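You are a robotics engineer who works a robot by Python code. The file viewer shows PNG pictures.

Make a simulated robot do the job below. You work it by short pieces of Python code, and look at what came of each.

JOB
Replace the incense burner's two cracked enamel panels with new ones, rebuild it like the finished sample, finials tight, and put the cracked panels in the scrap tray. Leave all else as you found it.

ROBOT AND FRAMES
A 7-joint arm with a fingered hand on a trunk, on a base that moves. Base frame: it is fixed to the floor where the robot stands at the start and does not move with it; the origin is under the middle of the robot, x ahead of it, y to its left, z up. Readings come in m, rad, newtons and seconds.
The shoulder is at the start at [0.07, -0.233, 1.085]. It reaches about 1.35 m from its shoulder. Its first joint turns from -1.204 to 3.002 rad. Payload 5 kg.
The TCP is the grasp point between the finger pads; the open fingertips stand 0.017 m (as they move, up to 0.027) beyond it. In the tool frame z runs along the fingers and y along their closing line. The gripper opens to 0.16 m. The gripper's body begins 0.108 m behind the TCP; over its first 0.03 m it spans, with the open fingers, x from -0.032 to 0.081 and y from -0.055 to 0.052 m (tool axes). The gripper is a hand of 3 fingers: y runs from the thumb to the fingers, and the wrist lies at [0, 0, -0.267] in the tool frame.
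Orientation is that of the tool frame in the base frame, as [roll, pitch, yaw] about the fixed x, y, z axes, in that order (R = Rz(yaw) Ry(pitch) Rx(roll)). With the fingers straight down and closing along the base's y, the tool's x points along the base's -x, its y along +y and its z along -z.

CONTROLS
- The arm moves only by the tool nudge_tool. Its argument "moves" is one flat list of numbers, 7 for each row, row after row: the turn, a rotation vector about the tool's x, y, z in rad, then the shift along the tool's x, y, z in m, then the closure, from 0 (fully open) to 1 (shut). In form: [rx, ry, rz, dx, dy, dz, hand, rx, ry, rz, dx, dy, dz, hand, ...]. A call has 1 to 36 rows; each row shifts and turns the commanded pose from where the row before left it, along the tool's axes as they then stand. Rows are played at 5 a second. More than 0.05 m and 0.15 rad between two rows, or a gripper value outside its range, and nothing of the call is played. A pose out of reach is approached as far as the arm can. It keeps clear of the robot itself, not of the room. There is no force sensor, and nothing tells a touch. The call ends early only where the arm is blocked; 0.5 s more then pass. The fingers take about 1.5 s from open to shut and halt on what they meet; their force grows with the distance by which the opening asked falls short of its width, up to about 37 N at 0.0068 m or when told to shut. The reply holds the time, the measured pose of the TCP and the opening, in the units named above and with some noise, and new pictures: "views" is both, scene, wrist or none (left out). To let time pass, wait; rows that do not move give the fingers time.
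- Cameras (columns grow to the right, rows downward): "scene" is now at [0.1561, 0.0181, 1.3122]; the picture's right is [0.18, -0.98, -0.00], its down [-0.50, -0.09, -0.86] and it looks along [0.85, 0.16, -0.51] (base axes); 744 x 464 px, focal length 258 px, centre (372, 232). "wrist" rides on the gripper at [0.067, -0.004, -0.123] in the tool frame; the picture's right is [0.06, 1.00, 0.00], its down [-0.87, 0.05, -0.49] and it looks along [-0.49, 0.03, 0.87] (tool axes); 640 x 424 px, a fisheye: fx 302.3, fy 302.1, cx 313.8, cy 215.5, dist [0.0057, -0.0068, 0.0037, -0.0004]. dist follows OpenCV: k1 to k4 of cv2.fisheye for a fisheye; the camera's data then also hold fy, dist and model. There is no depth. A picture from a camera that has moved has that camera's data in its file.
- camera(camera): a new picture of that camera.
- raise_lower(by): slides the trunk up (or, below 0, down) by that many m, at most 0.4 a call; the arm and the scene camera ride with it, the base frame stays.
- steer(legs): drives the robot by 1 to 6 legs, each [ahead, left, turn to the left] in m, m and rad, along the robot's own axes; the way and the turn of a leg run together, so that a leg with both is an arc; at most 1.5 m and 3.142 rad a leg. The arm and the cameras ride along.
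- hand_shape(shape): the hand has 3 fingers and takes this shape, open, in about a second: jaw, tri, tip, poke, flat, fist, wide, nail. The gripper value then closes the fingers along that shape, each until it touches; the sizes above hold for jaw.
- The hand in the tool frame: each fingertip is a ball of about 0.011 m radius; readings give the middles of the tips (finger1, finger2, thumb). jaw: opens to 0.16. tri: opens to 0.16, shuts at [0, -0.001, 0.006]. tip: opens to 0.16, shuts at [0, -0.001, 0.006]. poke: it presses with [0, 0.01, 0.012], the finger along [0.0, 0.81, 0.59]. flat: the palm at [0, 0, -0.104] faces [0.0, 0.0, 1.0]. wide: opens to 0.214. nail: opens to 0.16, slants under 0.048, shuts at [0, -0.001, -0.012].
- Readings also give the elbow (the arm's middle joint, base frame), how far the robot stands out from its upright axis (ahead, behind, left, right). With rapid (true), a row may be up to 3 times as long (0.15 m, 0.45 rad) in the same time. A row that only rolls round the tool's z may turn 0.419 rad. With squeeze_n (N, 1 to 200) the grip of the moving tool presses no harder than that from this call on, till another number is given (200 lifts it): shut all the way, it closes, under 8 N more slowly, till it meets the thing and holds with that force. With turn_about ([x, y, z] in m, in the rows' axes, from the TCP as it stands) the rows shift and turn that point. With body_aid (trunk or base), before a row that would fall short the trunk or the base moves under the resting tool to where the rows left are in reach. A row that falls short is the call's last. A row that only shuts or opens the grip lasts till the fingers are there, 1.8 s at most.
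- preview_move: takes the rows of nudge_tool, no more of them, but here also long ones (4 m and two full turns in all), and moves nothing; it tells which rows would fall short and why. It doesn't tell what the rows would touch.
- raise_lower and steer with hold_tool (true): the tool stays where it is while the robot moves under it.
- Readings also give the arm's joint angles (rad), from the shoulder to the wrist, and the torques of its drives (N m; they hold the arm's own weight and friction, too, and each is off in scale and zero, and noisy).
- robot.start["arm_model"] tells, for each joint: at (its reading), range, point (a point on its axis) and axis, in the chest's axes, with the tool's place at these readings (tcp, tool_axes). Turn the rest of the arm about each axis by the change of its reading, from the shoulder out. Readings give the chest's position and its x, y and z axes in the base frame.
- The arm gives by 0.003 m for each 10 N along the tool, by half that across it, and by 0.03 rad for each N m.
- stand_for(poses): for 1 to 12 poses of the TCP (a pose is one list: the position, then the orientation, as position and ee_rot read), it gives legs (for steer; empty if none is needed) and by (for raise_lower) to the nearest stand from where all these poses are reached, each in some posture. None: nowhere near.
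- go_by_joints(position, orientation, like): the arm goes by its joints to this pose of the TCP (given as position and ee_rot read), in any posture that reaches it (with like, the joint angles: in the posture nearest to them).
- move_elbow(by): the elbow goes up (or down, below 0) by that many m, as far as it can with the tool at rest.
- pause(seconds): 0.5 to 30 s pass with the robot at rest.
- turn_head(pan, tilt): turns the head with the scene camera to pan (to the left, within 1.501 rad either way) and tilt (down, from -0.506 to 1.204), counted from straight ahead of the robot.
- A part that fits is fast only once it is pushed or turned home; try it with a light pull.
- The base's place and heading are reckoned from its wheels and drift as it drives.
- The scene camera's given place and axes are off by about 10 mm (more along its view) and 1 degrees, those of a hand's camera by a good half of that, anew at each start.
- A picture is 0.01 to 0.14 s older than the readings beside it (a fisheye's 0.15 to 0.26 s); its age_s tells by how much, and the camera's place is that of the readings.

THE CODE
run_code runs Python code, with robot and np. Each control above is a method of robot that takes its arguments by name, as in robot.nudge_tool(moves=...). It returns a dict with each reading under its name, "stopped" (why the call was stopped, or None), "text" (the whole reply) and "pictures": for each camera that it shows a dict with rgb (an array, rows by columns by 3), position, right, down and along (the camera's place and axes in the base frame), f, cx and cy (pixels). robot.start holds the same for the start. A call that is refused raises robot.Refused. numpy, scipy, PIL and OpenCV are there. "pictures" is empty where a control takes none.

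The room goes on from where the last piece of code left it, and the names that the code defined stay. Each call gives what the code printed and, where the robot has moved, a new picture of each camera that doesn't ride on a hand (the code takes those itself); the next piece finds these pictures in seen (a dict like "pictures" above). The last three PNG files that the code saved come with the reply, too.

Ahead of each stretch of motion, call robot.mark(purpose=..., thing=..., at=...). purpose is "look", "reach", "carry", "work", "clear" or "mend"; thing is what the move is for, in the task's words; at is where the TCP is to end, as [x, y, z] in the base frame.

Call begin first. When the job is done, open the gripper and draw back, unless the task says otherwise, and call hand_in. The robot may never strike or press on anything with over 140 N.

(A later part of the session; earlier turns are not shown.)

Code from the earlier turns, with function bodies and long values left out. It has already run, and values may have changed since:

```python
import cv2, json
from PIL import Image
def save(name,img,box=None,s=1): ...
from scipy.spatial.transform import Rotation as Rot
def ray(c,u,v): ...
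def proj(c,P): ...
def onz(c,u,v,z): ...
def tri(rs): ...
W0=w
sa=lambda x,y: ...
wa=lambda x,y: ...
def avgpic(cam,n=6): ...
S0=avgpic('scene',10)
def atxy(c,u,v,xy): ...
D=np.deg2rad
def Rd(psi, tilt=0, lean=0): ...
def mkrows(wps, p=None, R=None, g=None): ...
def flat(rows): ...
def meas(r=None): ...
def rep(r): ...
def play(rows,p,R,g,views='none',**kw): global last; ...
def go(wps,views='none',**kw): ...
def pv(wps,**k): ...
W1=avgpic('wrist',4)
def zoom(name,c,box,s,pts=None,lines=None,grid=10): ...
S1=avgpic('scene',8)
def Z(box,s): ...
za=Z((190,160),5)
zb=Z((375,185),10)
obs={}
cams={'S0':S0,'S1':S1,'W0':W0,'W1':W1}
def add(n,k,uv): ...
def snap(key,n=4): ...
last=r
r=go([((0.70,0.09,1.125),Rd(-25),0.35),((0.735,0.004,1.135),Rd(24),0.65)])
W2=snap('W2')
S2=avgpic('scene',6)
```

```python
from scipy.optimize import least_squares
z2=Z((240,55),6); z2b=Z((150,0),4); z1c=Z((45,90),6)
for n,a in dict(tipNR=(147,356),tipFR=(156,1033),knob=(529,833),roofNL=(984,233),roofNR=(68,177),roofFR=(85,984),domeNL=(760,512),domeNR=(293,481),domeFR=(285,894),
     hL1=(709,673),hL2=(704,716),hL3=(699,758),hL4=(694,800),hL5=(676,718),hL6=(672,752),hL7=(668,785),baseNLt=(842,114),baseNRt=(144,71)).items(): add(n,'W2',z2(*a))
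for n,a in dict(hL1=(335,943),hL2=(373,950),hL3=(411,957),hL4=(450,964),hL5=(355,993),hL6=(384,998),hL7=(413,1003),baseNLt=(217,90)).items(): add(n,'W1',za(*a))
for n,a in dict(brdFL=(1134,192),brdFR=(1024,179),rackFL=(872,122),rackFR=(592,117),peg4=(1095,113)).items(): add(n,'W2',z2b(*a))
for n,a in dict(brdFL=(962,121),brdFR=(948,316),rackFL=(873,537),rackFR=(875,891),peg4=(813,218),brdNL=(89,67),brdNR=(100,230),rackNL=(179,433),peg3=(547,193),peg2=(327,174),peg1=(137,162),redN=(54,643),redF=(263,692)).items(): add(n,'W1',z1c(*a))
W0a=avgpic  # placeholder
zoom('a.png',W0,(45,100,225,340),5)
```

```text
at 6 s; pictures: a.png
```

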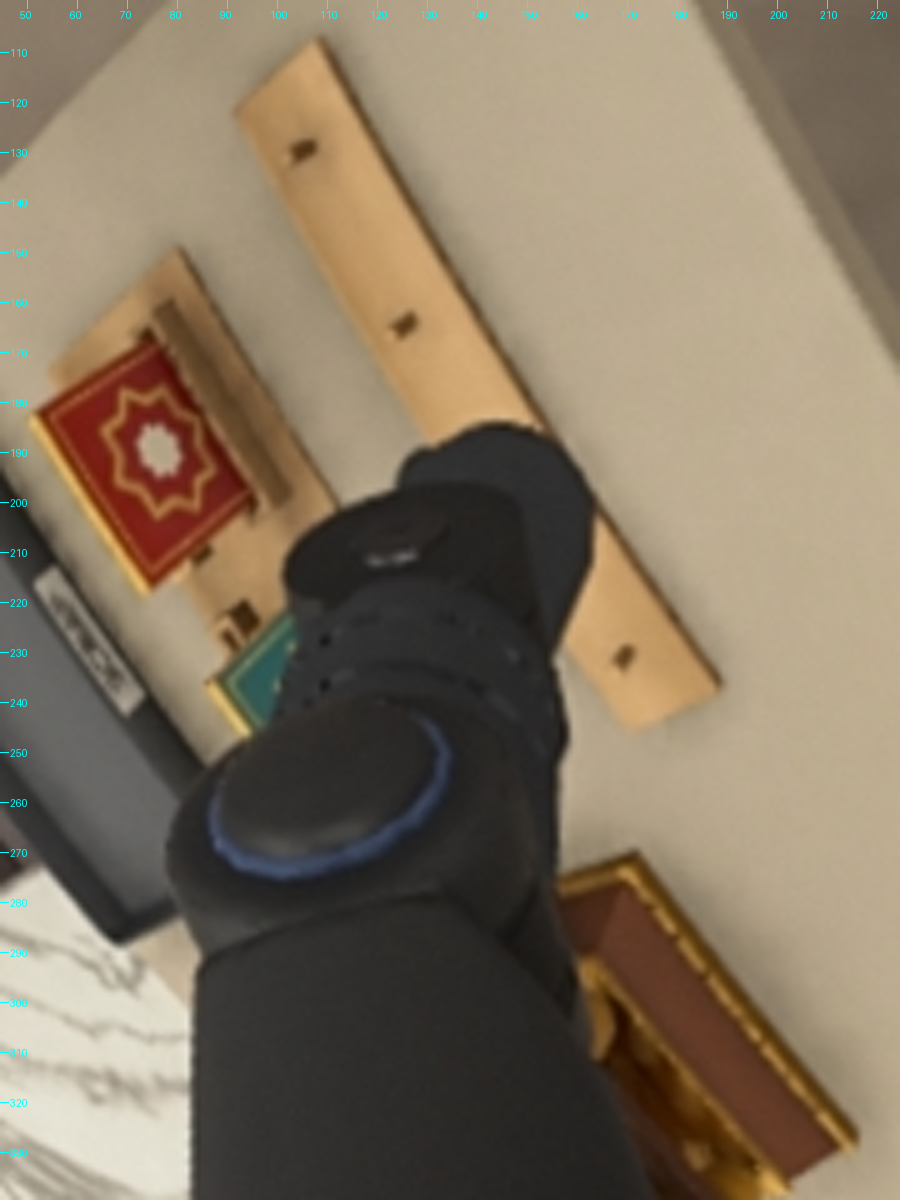

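```python
z0=Z((45,100),5)
for n,a in dict(brdNL=(316,39),brdNR=(233,110),brdFL=(717,688),brdFR=(638,733),rackNL=(177,248),redN=(31,420),redF=(144,593),peg1=(291,156),peg2=(391,331),peg4=(613,665),baseNL=(637,851),baseFL=(860,1138),baseNLt=(626,863)).items(): add(n,'W0',z0(*a))
sb=lambda x,y:(280+x/3.5-.5,100+y/3.5-.5)
for n,a in dict(brdNL=(479,1100),brdNR=(555,1076),brdFL=(331,736),brdFR=(385,722),rackNL=(630,1001),rackFL=(464,724),redN=(669,873),redF=(601,772)).items(): add(n,'S0',sb(*a))
add('roofNR','S1',zb(785,452)); add('domeNR','S1',zb(600,288)); add('baseNRt','S1',zb(768,950)); add('baseNLt','S1',zb(224,1055))
def corr(c,x,e=None):
    # x: rotation (3) and shift (3) in camera axes
    M=np.stack([c['right'],c['down'],c['along']],1)
    U,_,Vt=np.linalg.svd(M);M=U@Vt
    pos=c['position']+M@x[3:6]
    M=M@Rot.from_rotvec(x[:3]).as_matrix()
    if e is not None:
        piv=c['tcp'][0] if 'tcp' in c else pos
        E=Rot.from_rotvec(e[:3]).as_matrix(); pos=piv+E@(pos-piv)+e[3:]; M=E@M
    d=dict(c); d['position']=pos; d['right'],d['down'],d['along']=M.T
    return d
cal=dict(W=np.zeros(6),S=np.zeros(6)); eps={}; PT={}
def CC(k): return corr(cams[k],cal[k[0]],eps.get(k))
def BA(extra=None,verbose=True,sp=0.0005,sr=0.0015):
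    names=[n for n in obs if len(set(k for k,_ in obs[n]))>=2]
    ck=sorted(set(k for n in names for k,_ in obs[n]))
    P0=np.array([tri([ray(CC(k),*uv) for k,uv in obs[n]])[0] for n in names])
    byc={k:[(i,uv) for i,n in enumerate(names) for kk,uv in obs[n] if kk==k] for k in ck}
    idx={k:np.array([i for i,_ in byc[k]]) for k in ck}; UV={k:np.array([uv for _,uv in byc[k]]) for k in ck}
    def un(x):
        return x[:6],x[6:12],{k:x[12+6*j:18+6*j] for j,k in enumerate(ck)},x[12+6*len(ck):].reshape(-1,3)
    def f(x):
        w,s,e,P=un(x); res=[]
        for k in ck:
            c=corr(cams[k],w if k[0]=='W' else s,e[k])
            res.append((proj(c,P[idx[k]])-UV[k]).ravel()/0.5)
        res+=[w[:3]/0.008,w[3:]/0.004,s[:3]/0.015,s[3:]/0.012]
        for k in ck: res+=[e[k][:3]/sr,e[k][3:]/sp]
        if extra: res.append(extra(w,dict(zip(names,P))))
        return np.concatenate(res)
    x0=np.concatenate([cal['W'],cal['S']]+[eps.get(k,np.zeros(6)) for k in ck]+[P0.ravel()])
    o=least_squares(f,x0,loss='soft_l1',f_scale=1.5,x_scale=0.001)
    w,s,e,P=un(o.x); cal['W'],cal['S']=w,s; eps.update(e); PT.update(zip(names,P))
    cov=np.linalg.inv(o.jac.T@o.jac); sd=np.sqrt(np.diag(cov))
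    print('W',w,'sd',sd[:6]);print('S',s,'cost',o.cost)
    if verbose:
        for i,n in enumerate(names):
            print(n,P[i],(sd[12+6*len(ck)+3*i:][:3]*1000).round(1),[(k,round(float(np.linalg.norm(proj(CC(k),P[i])[0]-uv)),1)) for k,uv in obs[n]])
BA()
def tipsworld(c): return c['tcp'][0]+c['tcp'][1].apply(c['tips'])
def ball(c,P,r=0.011,n=40):
    d=P-c['position']; L=np.linalg.norm(d); d/=L; a=np.cross(d,[0.3,0.5,0.1]);a/=np.linalg.norm(a);b=np.cross(d,a)
    t=np.linspace(0,2*np.pi,n)[:,None]; return P+r/np.sqrt(1-(r/L)**2)*(np.cos(t)*a+np.sin(t)*b)
c=corr(W2,cal['W']); zoom('a.png',c,(190,150,450,290),5,lines=[ball(c,P) for P in tipsworld(W2)])
```

```text
W [ 0.0032 -0.0014  0.0076  0.0023 -0.0011 -0.0014] sd [0.0037 0.0028 0.0026 0.001  0.0023 0.0036]
S [ 0.0197 -0.0012  0.0028 -0.0082  0.0092 -0.0025] cost 27.747468822613158
tipNL [0.682  0.0415 1.0486] [1.  1.3 4.1] [('W1', 0.0), ('S1', 0.1)]
tipFL [0.7654 0.0785 1.0493] [1.4 1.5 4.3] [('W1', 0.2), ('S1', 0.6)]
tipNR [ 0.7192 -0.0418  1.0486] [0.9 0.9 4.1] [('W1', 0.2), ('S1', 0.2), ('W2', 0.2)]
tipFR [ 0.8024 -0.0049  1.0485] [0.9 0.9 4.2] [('W1', 0.1), ('S1', 0.3), ('W2', 0.0)]
knob [0.742  0.0183 1.0775] [0.8 0.9 4.1] [('W1', 0.4), ('S1', 0.7), ('W2', 0.2)]
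roofNL [0.6593 0.0497 1.0061] [0.9 0.8 4.1] [('W1', 0.3), ('S1', 0.5), ('W2', 0.2)]
roofFL [0.7746 0.1016 1.0066] [1.5 1.2 4.5] [('W1', 0.0), ('S1', 0.1)]
baseNL [0.6443 0.0546 0.8525] [1.1 1.1 4.5] [('W1', 0.3), ('S1', 0.5), ('W0', 0.7)]
baseFL [0.7797 0.1166 0.8547] [1.4 1.  4.9] [('W1', 0.1), ('S1', 0.3), ('W0', 0.2)]
platNL [0.6622 0.0506 0.9247] [1.  1.5 4.6] [('W1', 0.3), ('S1', 1.3)]
platFL [0.7735 0.0989 0.9243] [1.4 1.2 4.8] [('W1', 0.0), ('S1', 0.1)]
domeNL [0.7047 0.0326 1.0406] [0.8 0.8 4.1] [('W1', 0.3), ('S1', 0.5), ('W2', 0.2)]
domeFL [0.7575 0.055  1.0393] [1.3 1.6 4.3] [('W1', 0.2), ('S1', 0.9)]
roofNR [ 0.7104 -0.0651  1.0068] [1.  1.  4.4] [('W2', 0.0), ('S1', 0.1)]
domeNR [ 0.7285 -0.0197  1.0375] [1.  0.9 4.4] [('W2', 0.0), ('S1', 0.1)]
hL1 [0.7248 0.0359 1.0463] [0.8 0.8 4.1] [('W2', 0.1), ('W1', 0.1)]
hL2 [0.7301 0.0383 1.0463] [0.8 0.8 4.1] [('W2', 0.0), ('W1', 0.0)]
hL3 [0.7354 0.0407 1.0462] [0.8 0.8 4.1] [('W2', 0.1), ('W1', 0.1)]
hL4 [0.7409 0.0431 1.0462] [0.8 0.8 4.1] [('W2', 0.3), ('W1', 0.3)]
hL5 [0.7304 0.0336 1.0519] [0.8 0.8 4.1] [('W2', 0.1), ('W1', 0.1)]
hL6 [0.7345 0.0354 1.0519] [0.8 0.8 4.1] [('W2', 0.1), ('W1', 0.1)]
hL7 [0.7386 0.0372 1.0518] [0.8 0.8 4.1] [('W2', 0.1), ('W1', 0.1)]
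baseNLt [0.6449 0.054  0.8588] [1.  1.  4.4] [('W2', 0.4), ('W1', 0.8), ('W0', 0.5), ('S1', 0.5)]
baseNRt [ 0.7049 -0.0813  0.8622] [1.2 1.2 4.8] [('W2', 0.0), ('S1', 0.0)]
brdFL [0.5733 0.1003 0.8529] [1.1 0.9 4.3] [('W2', 0.0), ('W1', 0.2), ('W0', 0.3), ('S0', 0.2)]
brdFR [0.5917 0.0663 0.8535] [1.1 1.  4.3] [('W2', 0.6), ('W1', 0.3), ('W0', 1.4), ('S0', 0.3)]
rackFL [0.6011 0.0139 0.8512] [1.1 1.  4.4] [('W2', 0.2), ('W1', 0.0), ('S0', 0.3)]
rackFR [ 0.6418 -0.0653  0.8521] [1.1 1.3 4.6] [('W2', 0.2), ('W1', 0.2)]
peg4 [0.5601 0.0719 0.8644] [1.1 1.  4.3] [('W2', 0.4), ('W1', 0.1), ('W0', 0.4)]
brdNL [ 0.3697 -0.0034  0.854 ] [1.4 1.4 4.3] [('W1', 0.4), ('W0', 0.5), ('S0', 0.2)]
brdNR [ 0.3872 -0.0387  0.8532] [1.4 1.5 4.3] [('W1', 0.5), ('W0', 0.2), ('S0', 0.7)]
rackNL [ 0.4288 -0.0749  0.8517] [1.4 1.4 4.3] [('W1', 0.2), ('W0', 0.3), ('S0', 0.5)]
peg2 [0.4535 0.0162 0.8627] [1.3 1.3 4.3] [('W1', 0.3), ('W0', 0.4)]
peg1 [ 0.4004 -0.0106  0.8627] [1.4 1.5 4.3] [('W1', 0.1), ('W0', 0.1)]
redN [ 0.4529 -0.0845  0.9217] [1.4 1.4 4.2] [('W1', 0.4), ('W0', 1.3), ('S0', 0.5)]
redF [ 0.5095 -0.0572  0.9209] [1.3 1.3 4.2] [('W1', 0.5), ('W0', 0.2), ('S0', 0.4)]
at 6 s; pictures: a.png
```

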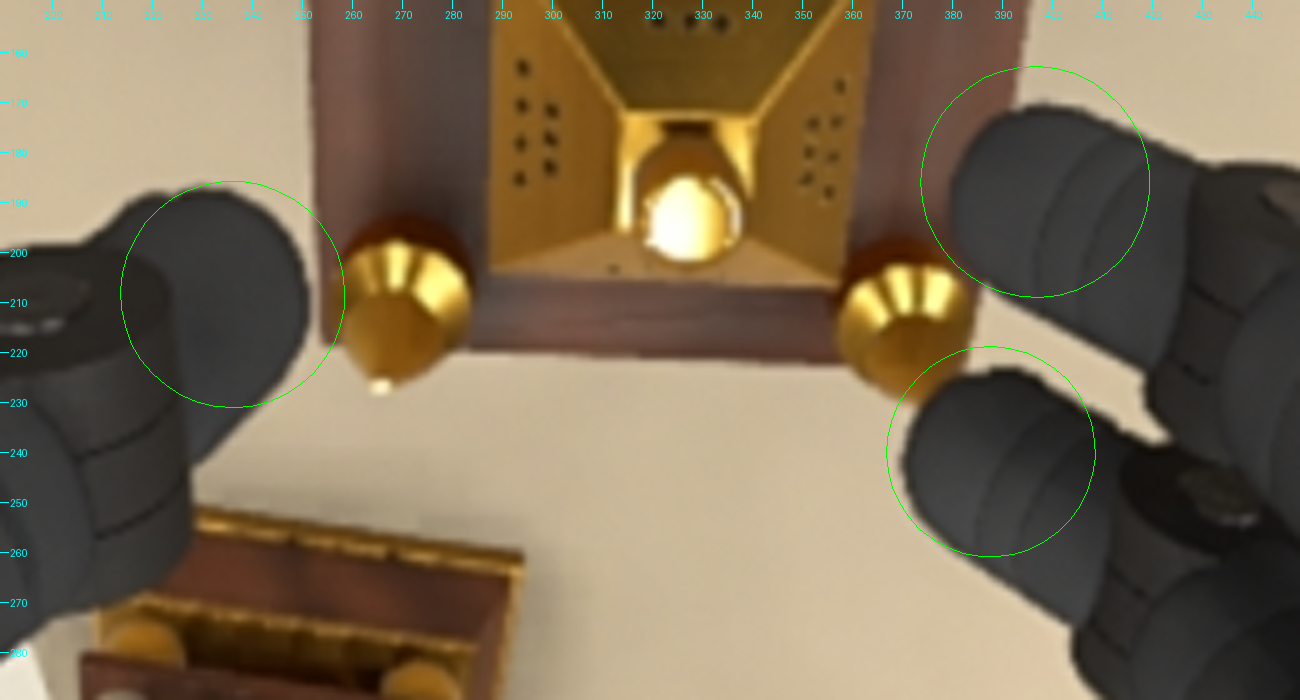

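```python
c=corr(W1,cal['W']); L=[ball(c,P) for P in tipsworld(W1)]
zoom('a.png',c,(95,165,185,255),8,lines=L); zoom('b.png',c,(435,165,545,285),8,lines=L)
print(W1['tips'],W0['tips'],W2['tips'])
```

```text
[[ 0.014   0.0905  0.0061]
 [-0.0156  0.0901  0.0065]
 [ 0.0003 -0.0918  0.0047]] [[ 0.0149  0.0903  0.0072]
 [-0.0147  0.0899  0.0064]
 [ 0.0003 -0.0918  0.0047]] [[ 0.0155  0.038   0.0062]
 [-0.0152  0.039   0.0062]
 [ 0.0002 -0.0383  0.0043]]
at 6 s; pictures: a.png, b.png
```

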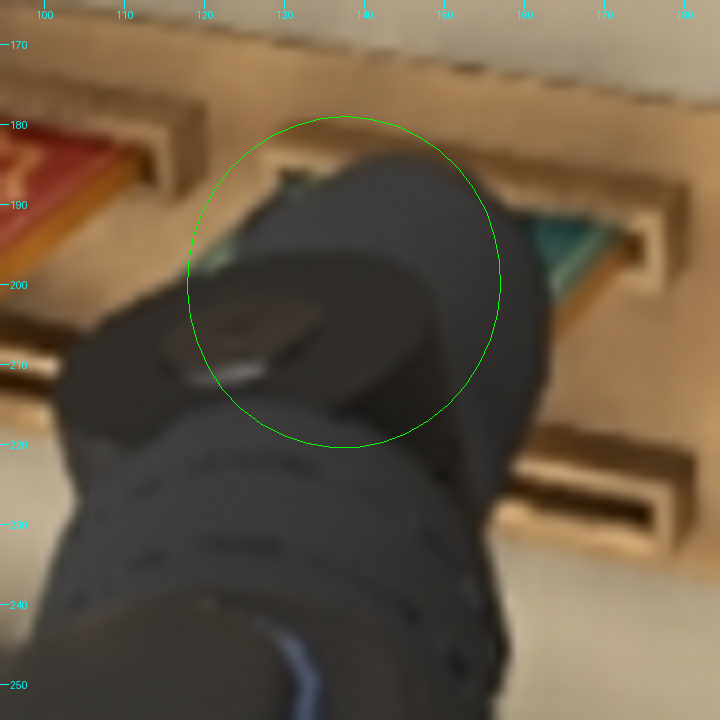

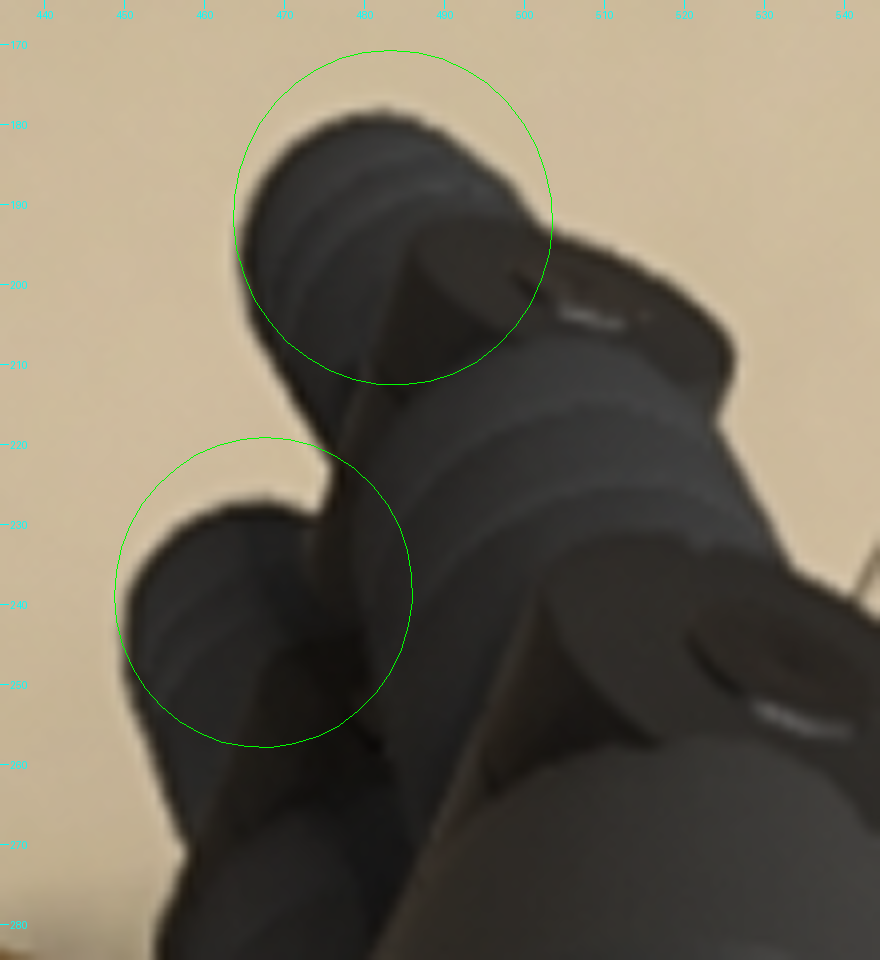

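```python
C=np.array([0.7421,0.0183]); YAW=23.9
def B(u,v,z,C=None,yaw=None):
    C=globals()['C'] if C is None else C; a=D(YAW if yaw is None else yaw)
    return np.array([C[0]+u*np.cos(a)-v*np.sin(a),C[1]+u*np.sin(a)+v*np.cos(a),z])
robot.mark(purpose='reach',thing="incense burner's lid",at=list(B(0,0,1.031)))
r=go([(B(0,0,1.10),Rd(YAW),0.52,0.025),(B(0,0,1.05),Rd(YAW),0.52,0.025),(B(0,0,1.031),Rd(YAW),0.52,0.01)])
print(r['fingertips'])
W3=snap('W3'); save('w.png',W3['rgb'],None,2)
S3=avgpic('scene',6); cams['S3']=S3; c=corr(S3,cal['S']); zoom('b.png',c,(375,160,475,270),9,lines=[ball(c,P) for P in tipsworld(W3)])
```

```text
t 8.3 stop None pos [0.7426 0.0195 1.0321] err mm [0.5 1.2 1.1] rot err [0.003 0.002 0.002] w 0.0758 
   q [2.428, 0.197, -2.192, 1.698, -1.052, 0.777, 1.021] tq [47.45, 5.75, 15.37, -17.9, -0.37, 0.5, 0.05]
[[0.0151, 0.0479, 0.0059], [-0.0148, 0.0488, 0.0055], [0.0003, -0.0498, 0.0051]]
at 8 s; pictures: scene, w.png, b.png
```

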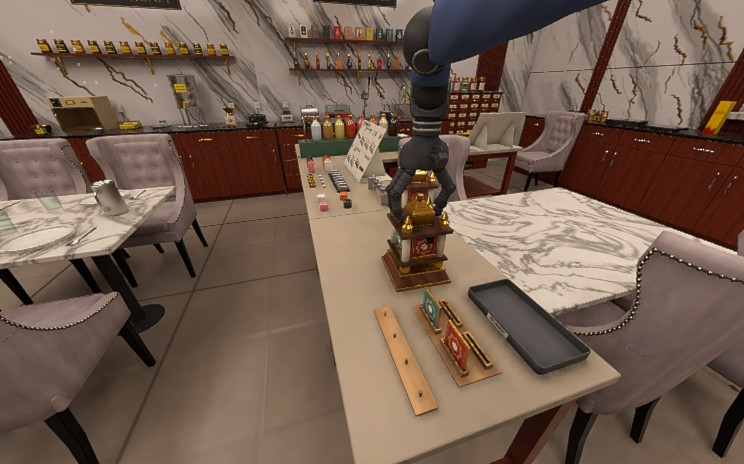

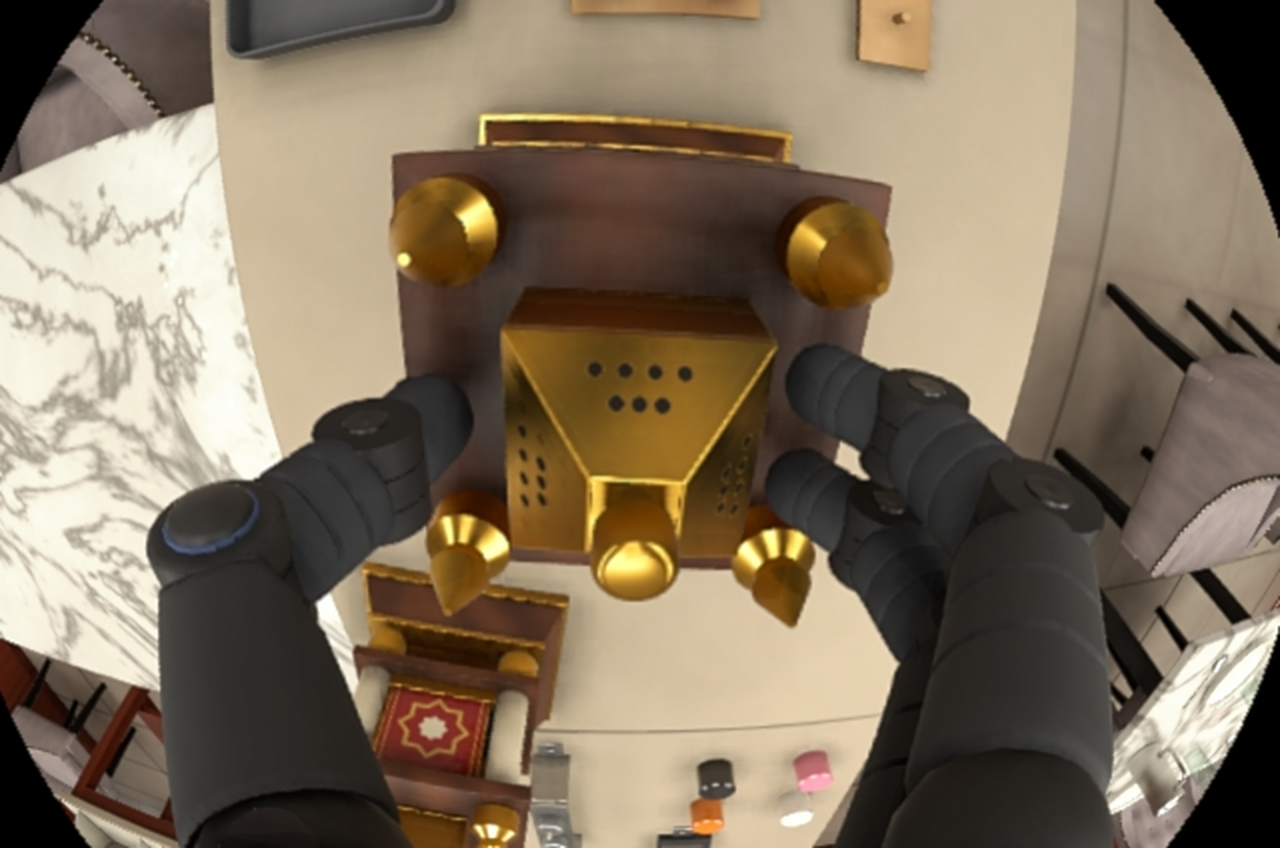

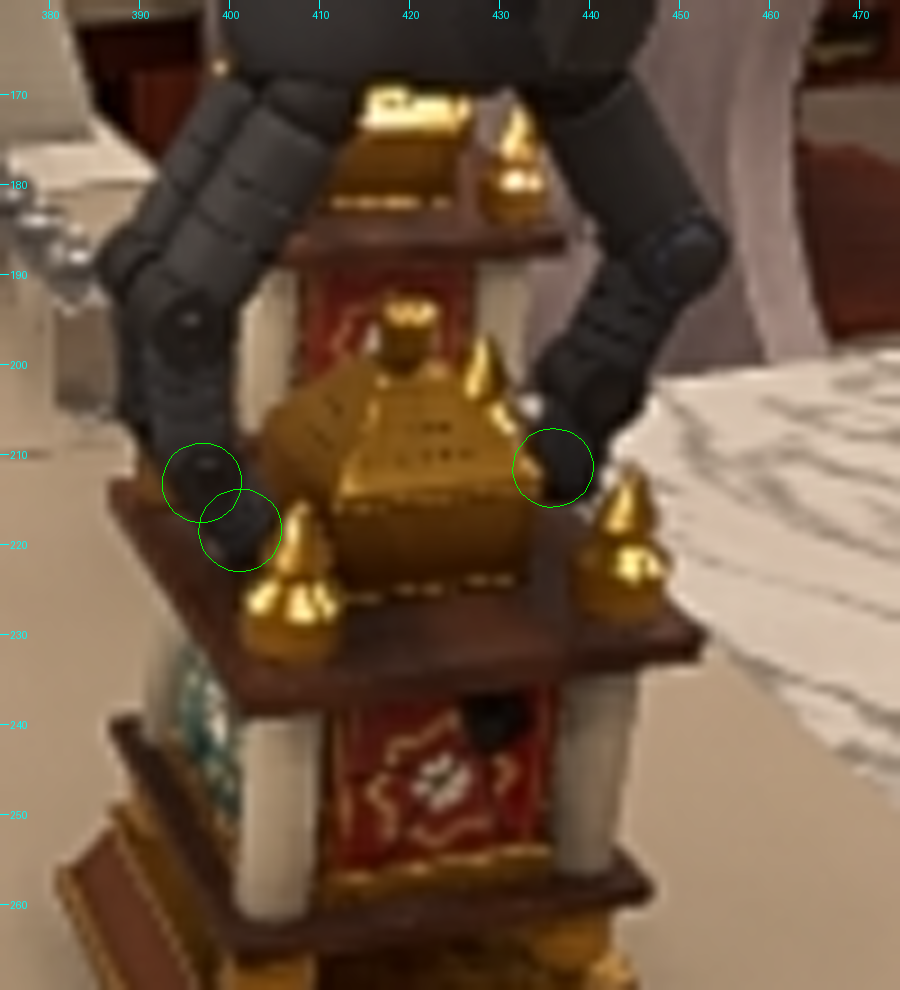

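```python
robot.mark(purpose='work',thing="incense burner's lid (light pull)",at=list(B(0,0,1.037)))
r=go([(None,None,0.75)],squeeze_n=4)
print(r['fingertips'])
W4=snap('W4')
r=go([(B(0,0,1.037),None,None,0.002)])
print(r['fingertips'])
W5=snap('W5')
Image.fromarray(np.hstack([W4['rgb'][40:330,180:460],W5['rgb'][40:330,180:460]])).resize((1400,725),Image.LANCZOS).save('a.png')
S4=avgpic('scene',6); zoom('b.png',S4,(375,185,465,300),8)
```

```text
t 9.5 stop None pos [0.7426 0.0194 1.0322] err mm [0.5 1.1 1.2] rot err [0.003 0.002 0.002] w 0.0549 
   q [2.429, 0.197, -2.192, 1.698, -1.052, 0.777, 1.021] tq [50.14, 6.37, 16.29, -17.83, -0.42, 0.24, 0.06]
[[0.0143, 0.038, 0.0058], [-0.0158, 0.0379, 0.0055], [0.0, -0.0387, 0.0056]]
t 10.5 stop None pos [0.7423 0.0191 1.0351] err mm [ 0.2  0.8 -1.9] rot err [0.003 0.002 0.002] w 0.0546 
   q [2.433, 0.195, -2.19, 1.695, -1.058, 0.784, 1.018] tq [50.62, 6.98, 15.63, -18.77, -0.51, 0.37, 0.0]
[[0.0143, 0.038, 0.0058], [-0.0158, 0.0379, 0.0055], [0.0, -0.0387, 0.0056]]
at 10 s; pictures: scene, a.png, b.png
```

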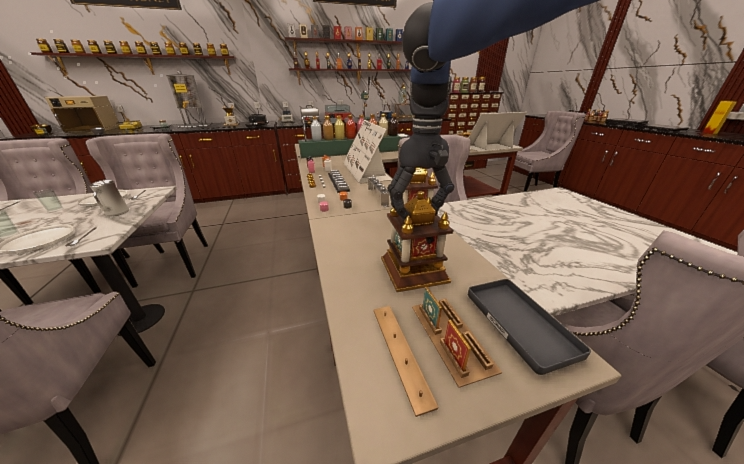

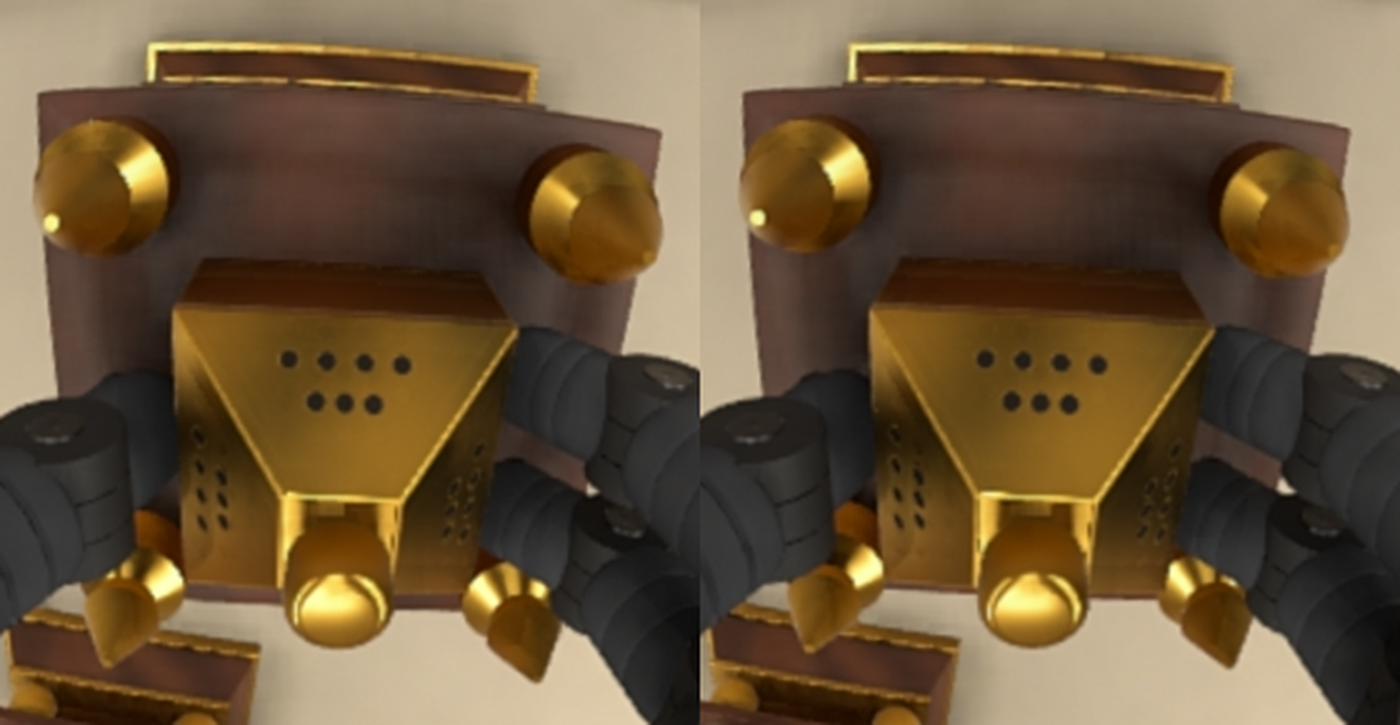

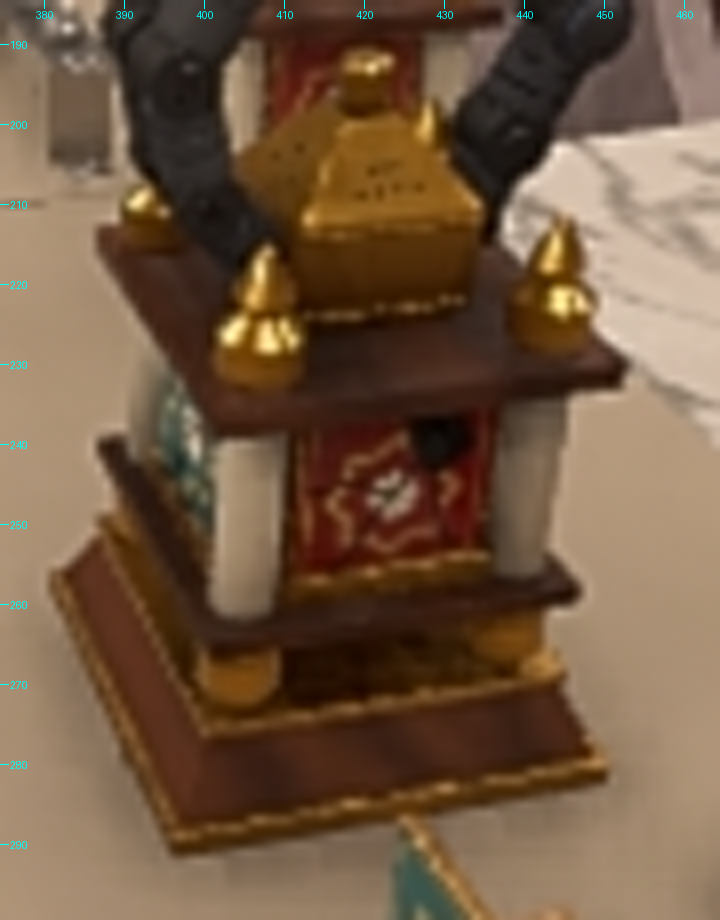

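```python
robot.mark(purpose='carry',thing="incense burner's lid",at=list(B(0,0,1.105)))
r=go([(B(0,0,1.05),None,None,0.007),(B(0,0,1.105),None,None,0.02)],squeeze_n=10)
W6=snap('W6'); save('w.png',W6['rgb'],None,2)
S4=avgpic('scene',6); zoom('b.png',S4,(375,150,465,300),8)
```

```text
t 12.0 stop None pos [0.742 0.018 1.105] err mm [-0.1 -0.3  0. ] rot err [0.004 0.001 0.002] w 0.0528 
   q [2.51, 0.171, -2.203, 1.62, -1.108, 0.897, 0.941] tq [47.45, 8.7, 14.72, -19.94, -0.4, 0.25, -0.1]
at 12 s; pictures: scene, w.png, b.png
```

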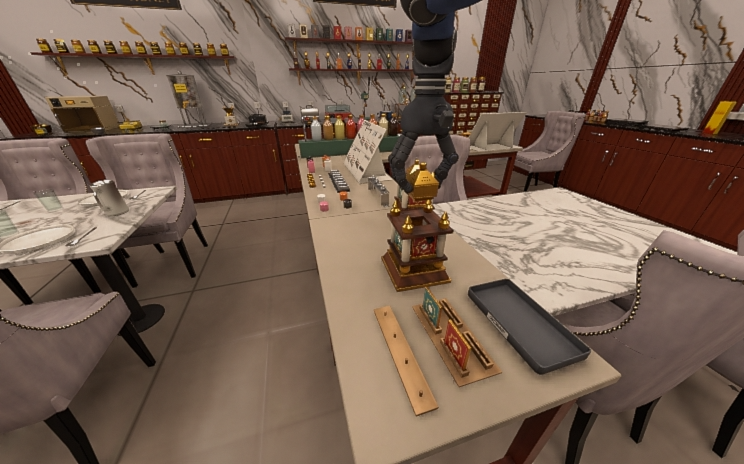

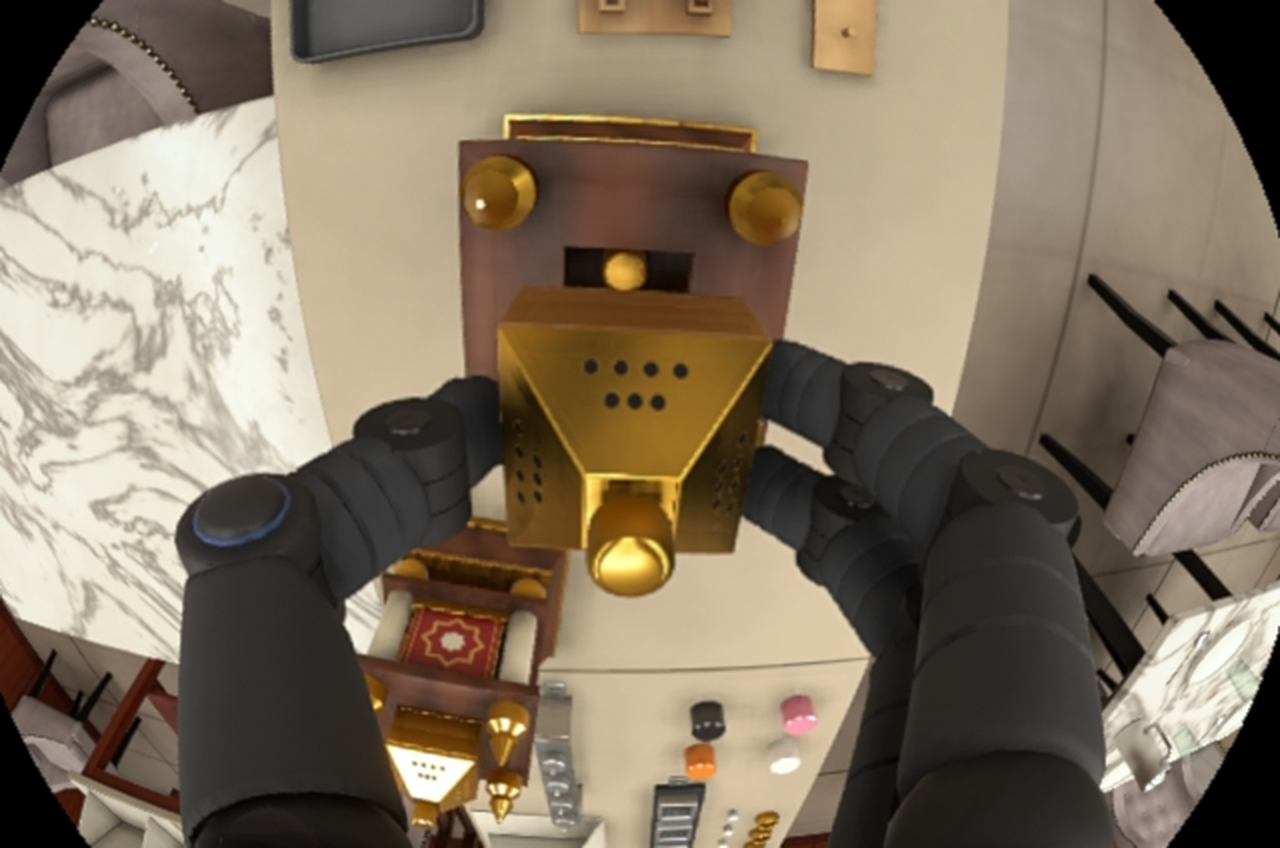

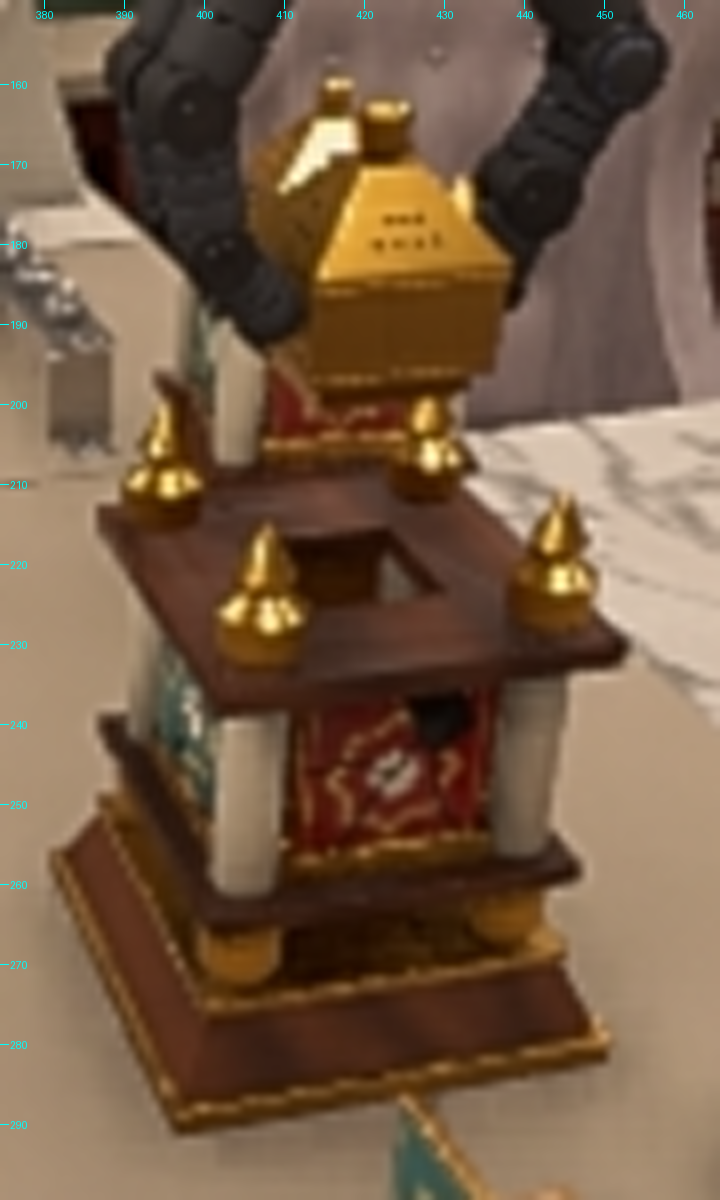

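```python
def toB(P):
    a=D(YAW); d=np.array(P)[:2]-C; return np.array([d[0]*np.cos(a)+d[1]*np.sin(a),-d[0]*np.sin(a)+d[1]*np.cos(a),P[2]])
c=CC('W2'); ZT=0.849
for n,(x,y) in dict(le1=(996,20),le2=(975,250),le3=(862,650),re1=(305,20),re2=(322,250),re3=(345,380),seam1=(570,657),seam2=(860,642),smp=(589,522),smp2=(460,505)).items(): print(n,toB(onz(c,*wa(x,y),ZT)))
for n,(x,y) in dict(tr1=(335,80),tr2=(505,60)).items(): print(n,toB(onz(c,*wa(x,y),ZT+0.02)))
for n in ['peg1','peg2','peg4','redN','redF','rackFL','rackFR','rackNL','baseNLt','roofNL','roofNR','roofFL','platNL','platFL']: print(n,toB(PT[n]))
zoom('a.png',W6,(220,50,415,190),6)
```

```text
le1 [-0.2039  0.2415  0.849 ]
le2 [-0.0261  0.2513  0.849 ]
le3 [0.4049 0.2701 0.849 ]
re1 [-0.1681 -0.2406  0.849 ]
re2 [ 0.0039 -0.2333  0.849 ]
re3 [ 0.1094 -0.2276  0.849 ]
seam1 [ 0.4155 -0.0467  0.849 ]
seam2 [0.3909 0.263  0.849 ]
smp [ 0.234  -0.0294  0.849 ]
smp2 [ 0.2238 -0.1406  0.849 ]
tr1 [-0.1181 -0.2059  0.869 ]
tr2 [-0.1224 -0.0907  0.869 ]
peg1 [-0.3242  0.112   0.8627]
peg2 [-0.2647  0.115   0.8627]
peg4 [-0.1446  0.1227  0.8644]
redN [-0.3061  0.0231  0.9217]
redF [-0.2432  0.0252  0.9209]
rackFL [-0.1307  0.0531  0.8512]
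rackFR [-0.1255 -0.0358  0.8521]
rackNL [-0.3243  0.0417  0.8517]
baseNLt [-0.0744  0.072   0.8588]
roofNL [-0.063   0.0623  1.0061]
roofNR [-0.0628 -0.0634  1.0068]
roofFL [0.0634 0.063  1.0066]
platNL [-0.06    0.062   0.9247]
platFL [0.0613 0.061  0.9243]
at 12 s; pictures: a.png
```

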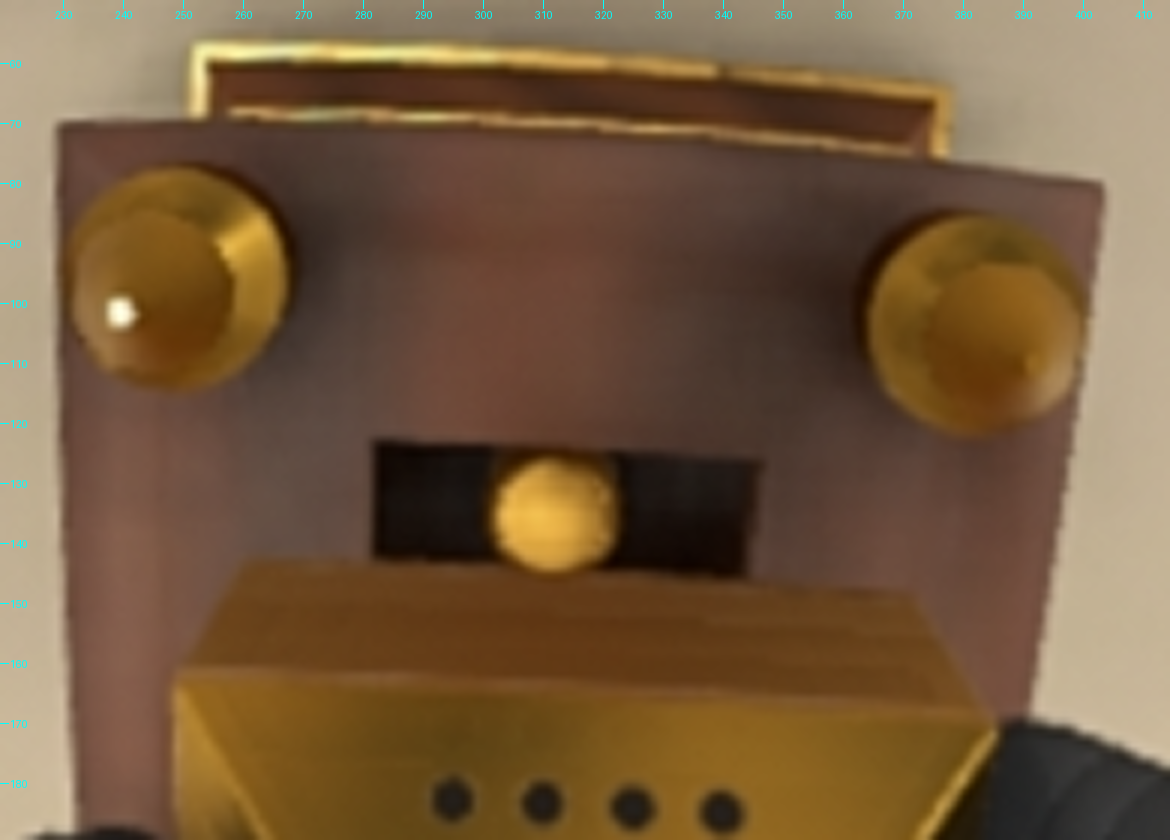

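```python
LID=(0.19,0.15)
robot.mark(purpose='carry',thing="incense burner's lid",at=list(B(*LID,0.883)))
r=go([(B(0.10,0.09,1.10),None,None),(B(0.17,0.14,1.02),None,None),(B(*LID,0.94),None,None),(B(*LID,0.91),None,None,0.015),(B(*LID,0.893),None,None,0.009)])
W7=snap('W7'); save('w.png',W7['rgb'],None,2)
S4=avgpic('scene',6); zoom('b.png',S4,(320,190,420,270),9)
```

```text
t 15.9 stop None pos [0.8554 0.2313 0.8939] err mm [ 0.4 -1.1  0.9] rot err [0.002 0.002 0.002] w 0.053 
   q [2.115, -0.204, -2.211, 1.148, -1.073, 0.782, 0.96] tq [61.27, 15.86, 13.91, -19.18, -0.48, 0.45, -0.1]
at 16 s; pictures: scene, w.png, b.png
```

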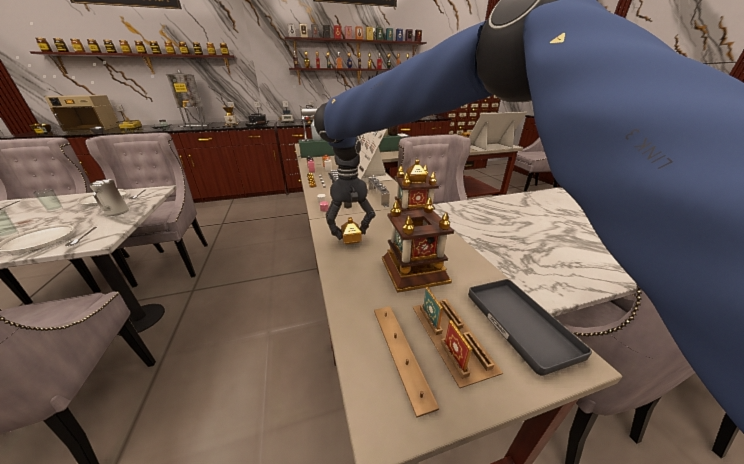

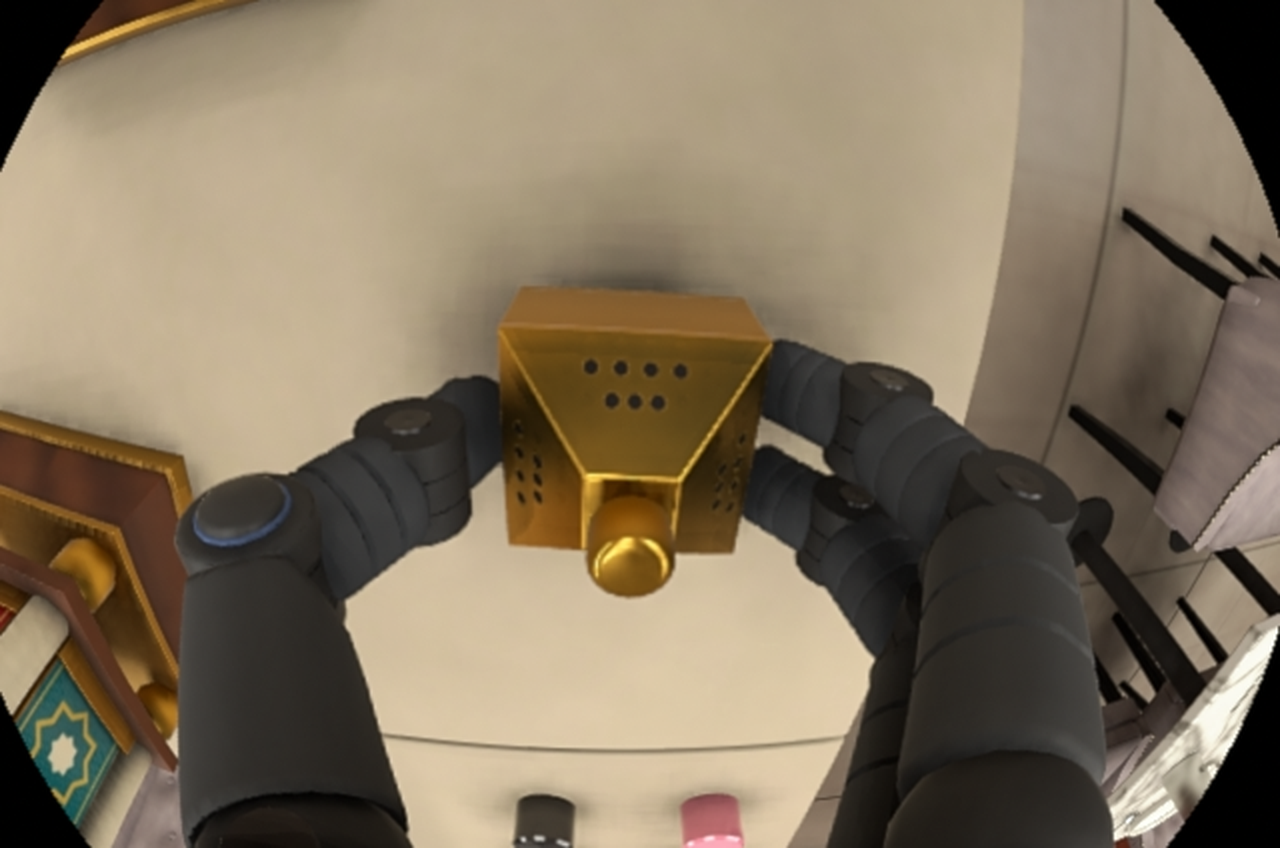

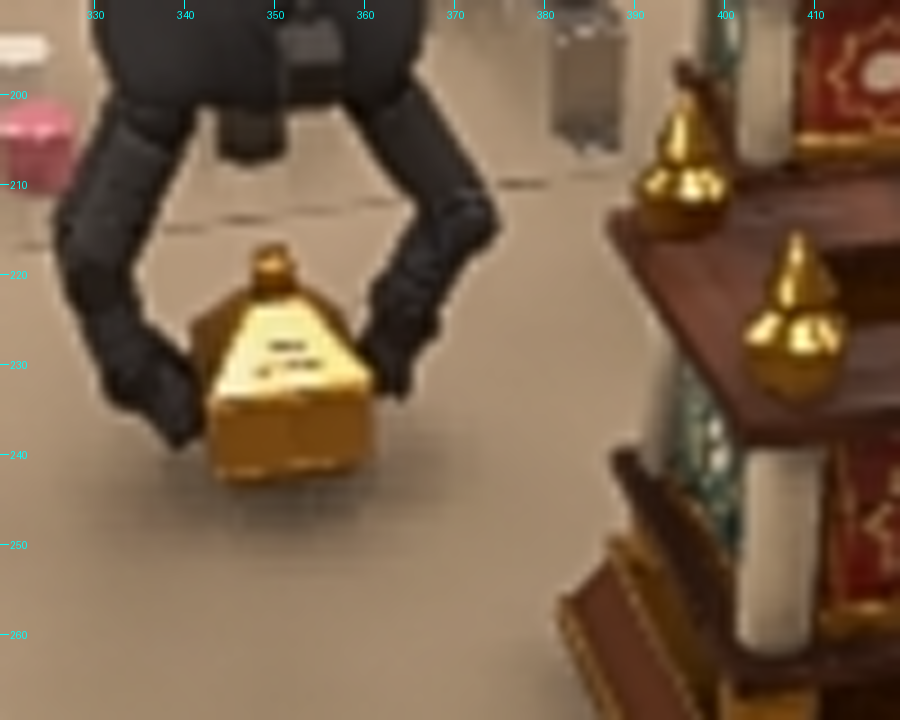

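```python
def gray(c): return cv2.cvtColor(c['rgb'],cv2.COLOR_RGB2GRAY).astype(np.float32)
def shift(c0,c1,box,m=12):
    x0,y0,x1,y1=box; a=gray(c0)[y0:y1,x0:x1]; b=gray(c1)[y0-m:y1+m,x0-m:x1+m]
    R=cv2.matchTemplate(b,a,cv2.TM_CCOEFF_NORMED); j,i=np.unravel_index(R.argmax(),R.shape)
    def sub(l,c,r): return 0.5*(l-r)/(l-2*c+r) if (l-2*c+r)!=0 else 0
    dx=sub(R[j,i-1],R[j,i],R[j,i+1]) if 0<i<R.shape[1]-1 else 0; dy=sub(R[j-1,i],R[j,i],R[j+1,i]) if 0<j<R.shape[0]-1 else 0
    return np.array([i+dx-m,j+dy-m,R.max()])
for z in [0.887,0.884,0.881,0.878,0.875]:
    r=go([(B(*LID,z),None,None,0.004)])
    c=snap('tmp',2); s=shift(W7,c,(285,175,350,210)); print(z,s)
    if abs(s[1])>0.5 or r['position'][2]-z>0.0028: break
```

```text
t 16.6 stop None pos [0.8539 0.2317 0.888 ] err mm [-1.1 -0.7  1. ] rot err [0.002 0.002 0.002] w 0.053 
   q [2.108, -0.202, -2.21, 1.154, -1.072, 0.771, 0.965] tq [61.49, 15.8, 13.91, -18.89, -0.28, 0.27, 0.11]
0.887 [-0.0014 -0.0005  0.9963]
t 17.1 stop None pos [0.8546 0.2325 0.886 ] err mm [-0.4  0.1  2. ] rot err [0.003 0.002 0.002] w 0.053 
   q [2.105, -0.202, -2.208, 1.155, -1.07, 0.768, 0.965] tq [58.03, 15.15, 12.71, -16.43, -0.63, 0.13, 0.06]
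0.884 [-0.2559  0.3097  0.9645]
t 17.7 stop None pos [0.8544 0.2311 0.8845] err mm [-0.6 -1.3  3.5] rot err [0.004 0.001 0.002] w 0.053 
   q [2.103, -0.202, -2.208, 1.154, -1.07, 0.768, 0.965] tq [52.68, 14.25, 10.86, -14.5, -0.73, 0.26, -0.11]
0.881 [-0.1704  0.9947  0.9773]
at 18 s; pictures: scene
```

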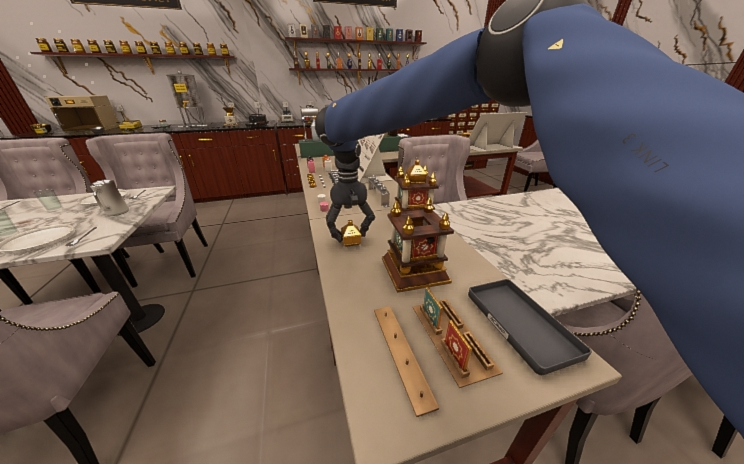

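```python
LIDZ=0.8865
def circ(P,r,n=48):
    t=np.linspace(0,2*np.pi,n); return np.array(P)+np.stack([r*np.cos(t),r*np.sin(t),0*t],1)
ZR=1.0063; HP=0.0456
FIN={'NL':(-HP,HP),'FL':(HP,HP),'NR':(-HP,-HP),'FR':(HP,-HP)}
prof=[(0,0.013),(0.016,0.013),(0.023,0.007),(0.027,0.009),(0.0425,0.001)]
def finl(P): return [circ(np.array(P)+[0,0,h],r) for h,r in prof]
def sq(h,z,u=0,v=0,n=12,hv=None):
    hv=h if hv is None else hv
    cs=[(-h,-hv),(h,-hv),(h,hv),(-h,hv),(-h,-hv)]
    return np.array([B(u+a[0]+(b[0]-a[0])*t,v+a[1]+(b[1]-a[1])*t,z) for a,b in zip(cs,cs[1:]) for t in np.linspace(0,1,n)])
L=sum([finl(B(*FIN[k],ZR)) for k in FIN],[])+[sq(0.063,ZR),sq(0.063,ZR-0.008),sq(0.022,ZR)]
zoom('a.png',CC('W1'),(190,245,370,410),7,lines=L)
zoom('b.png',CC('W3'),(185,65,455,320),5,lines=L)
zoom('c.png',CC('W6'),(220,50,415,190),6,lines=L)
```

```text
at 18 s; pictures: a.png, b.png, c.png
```

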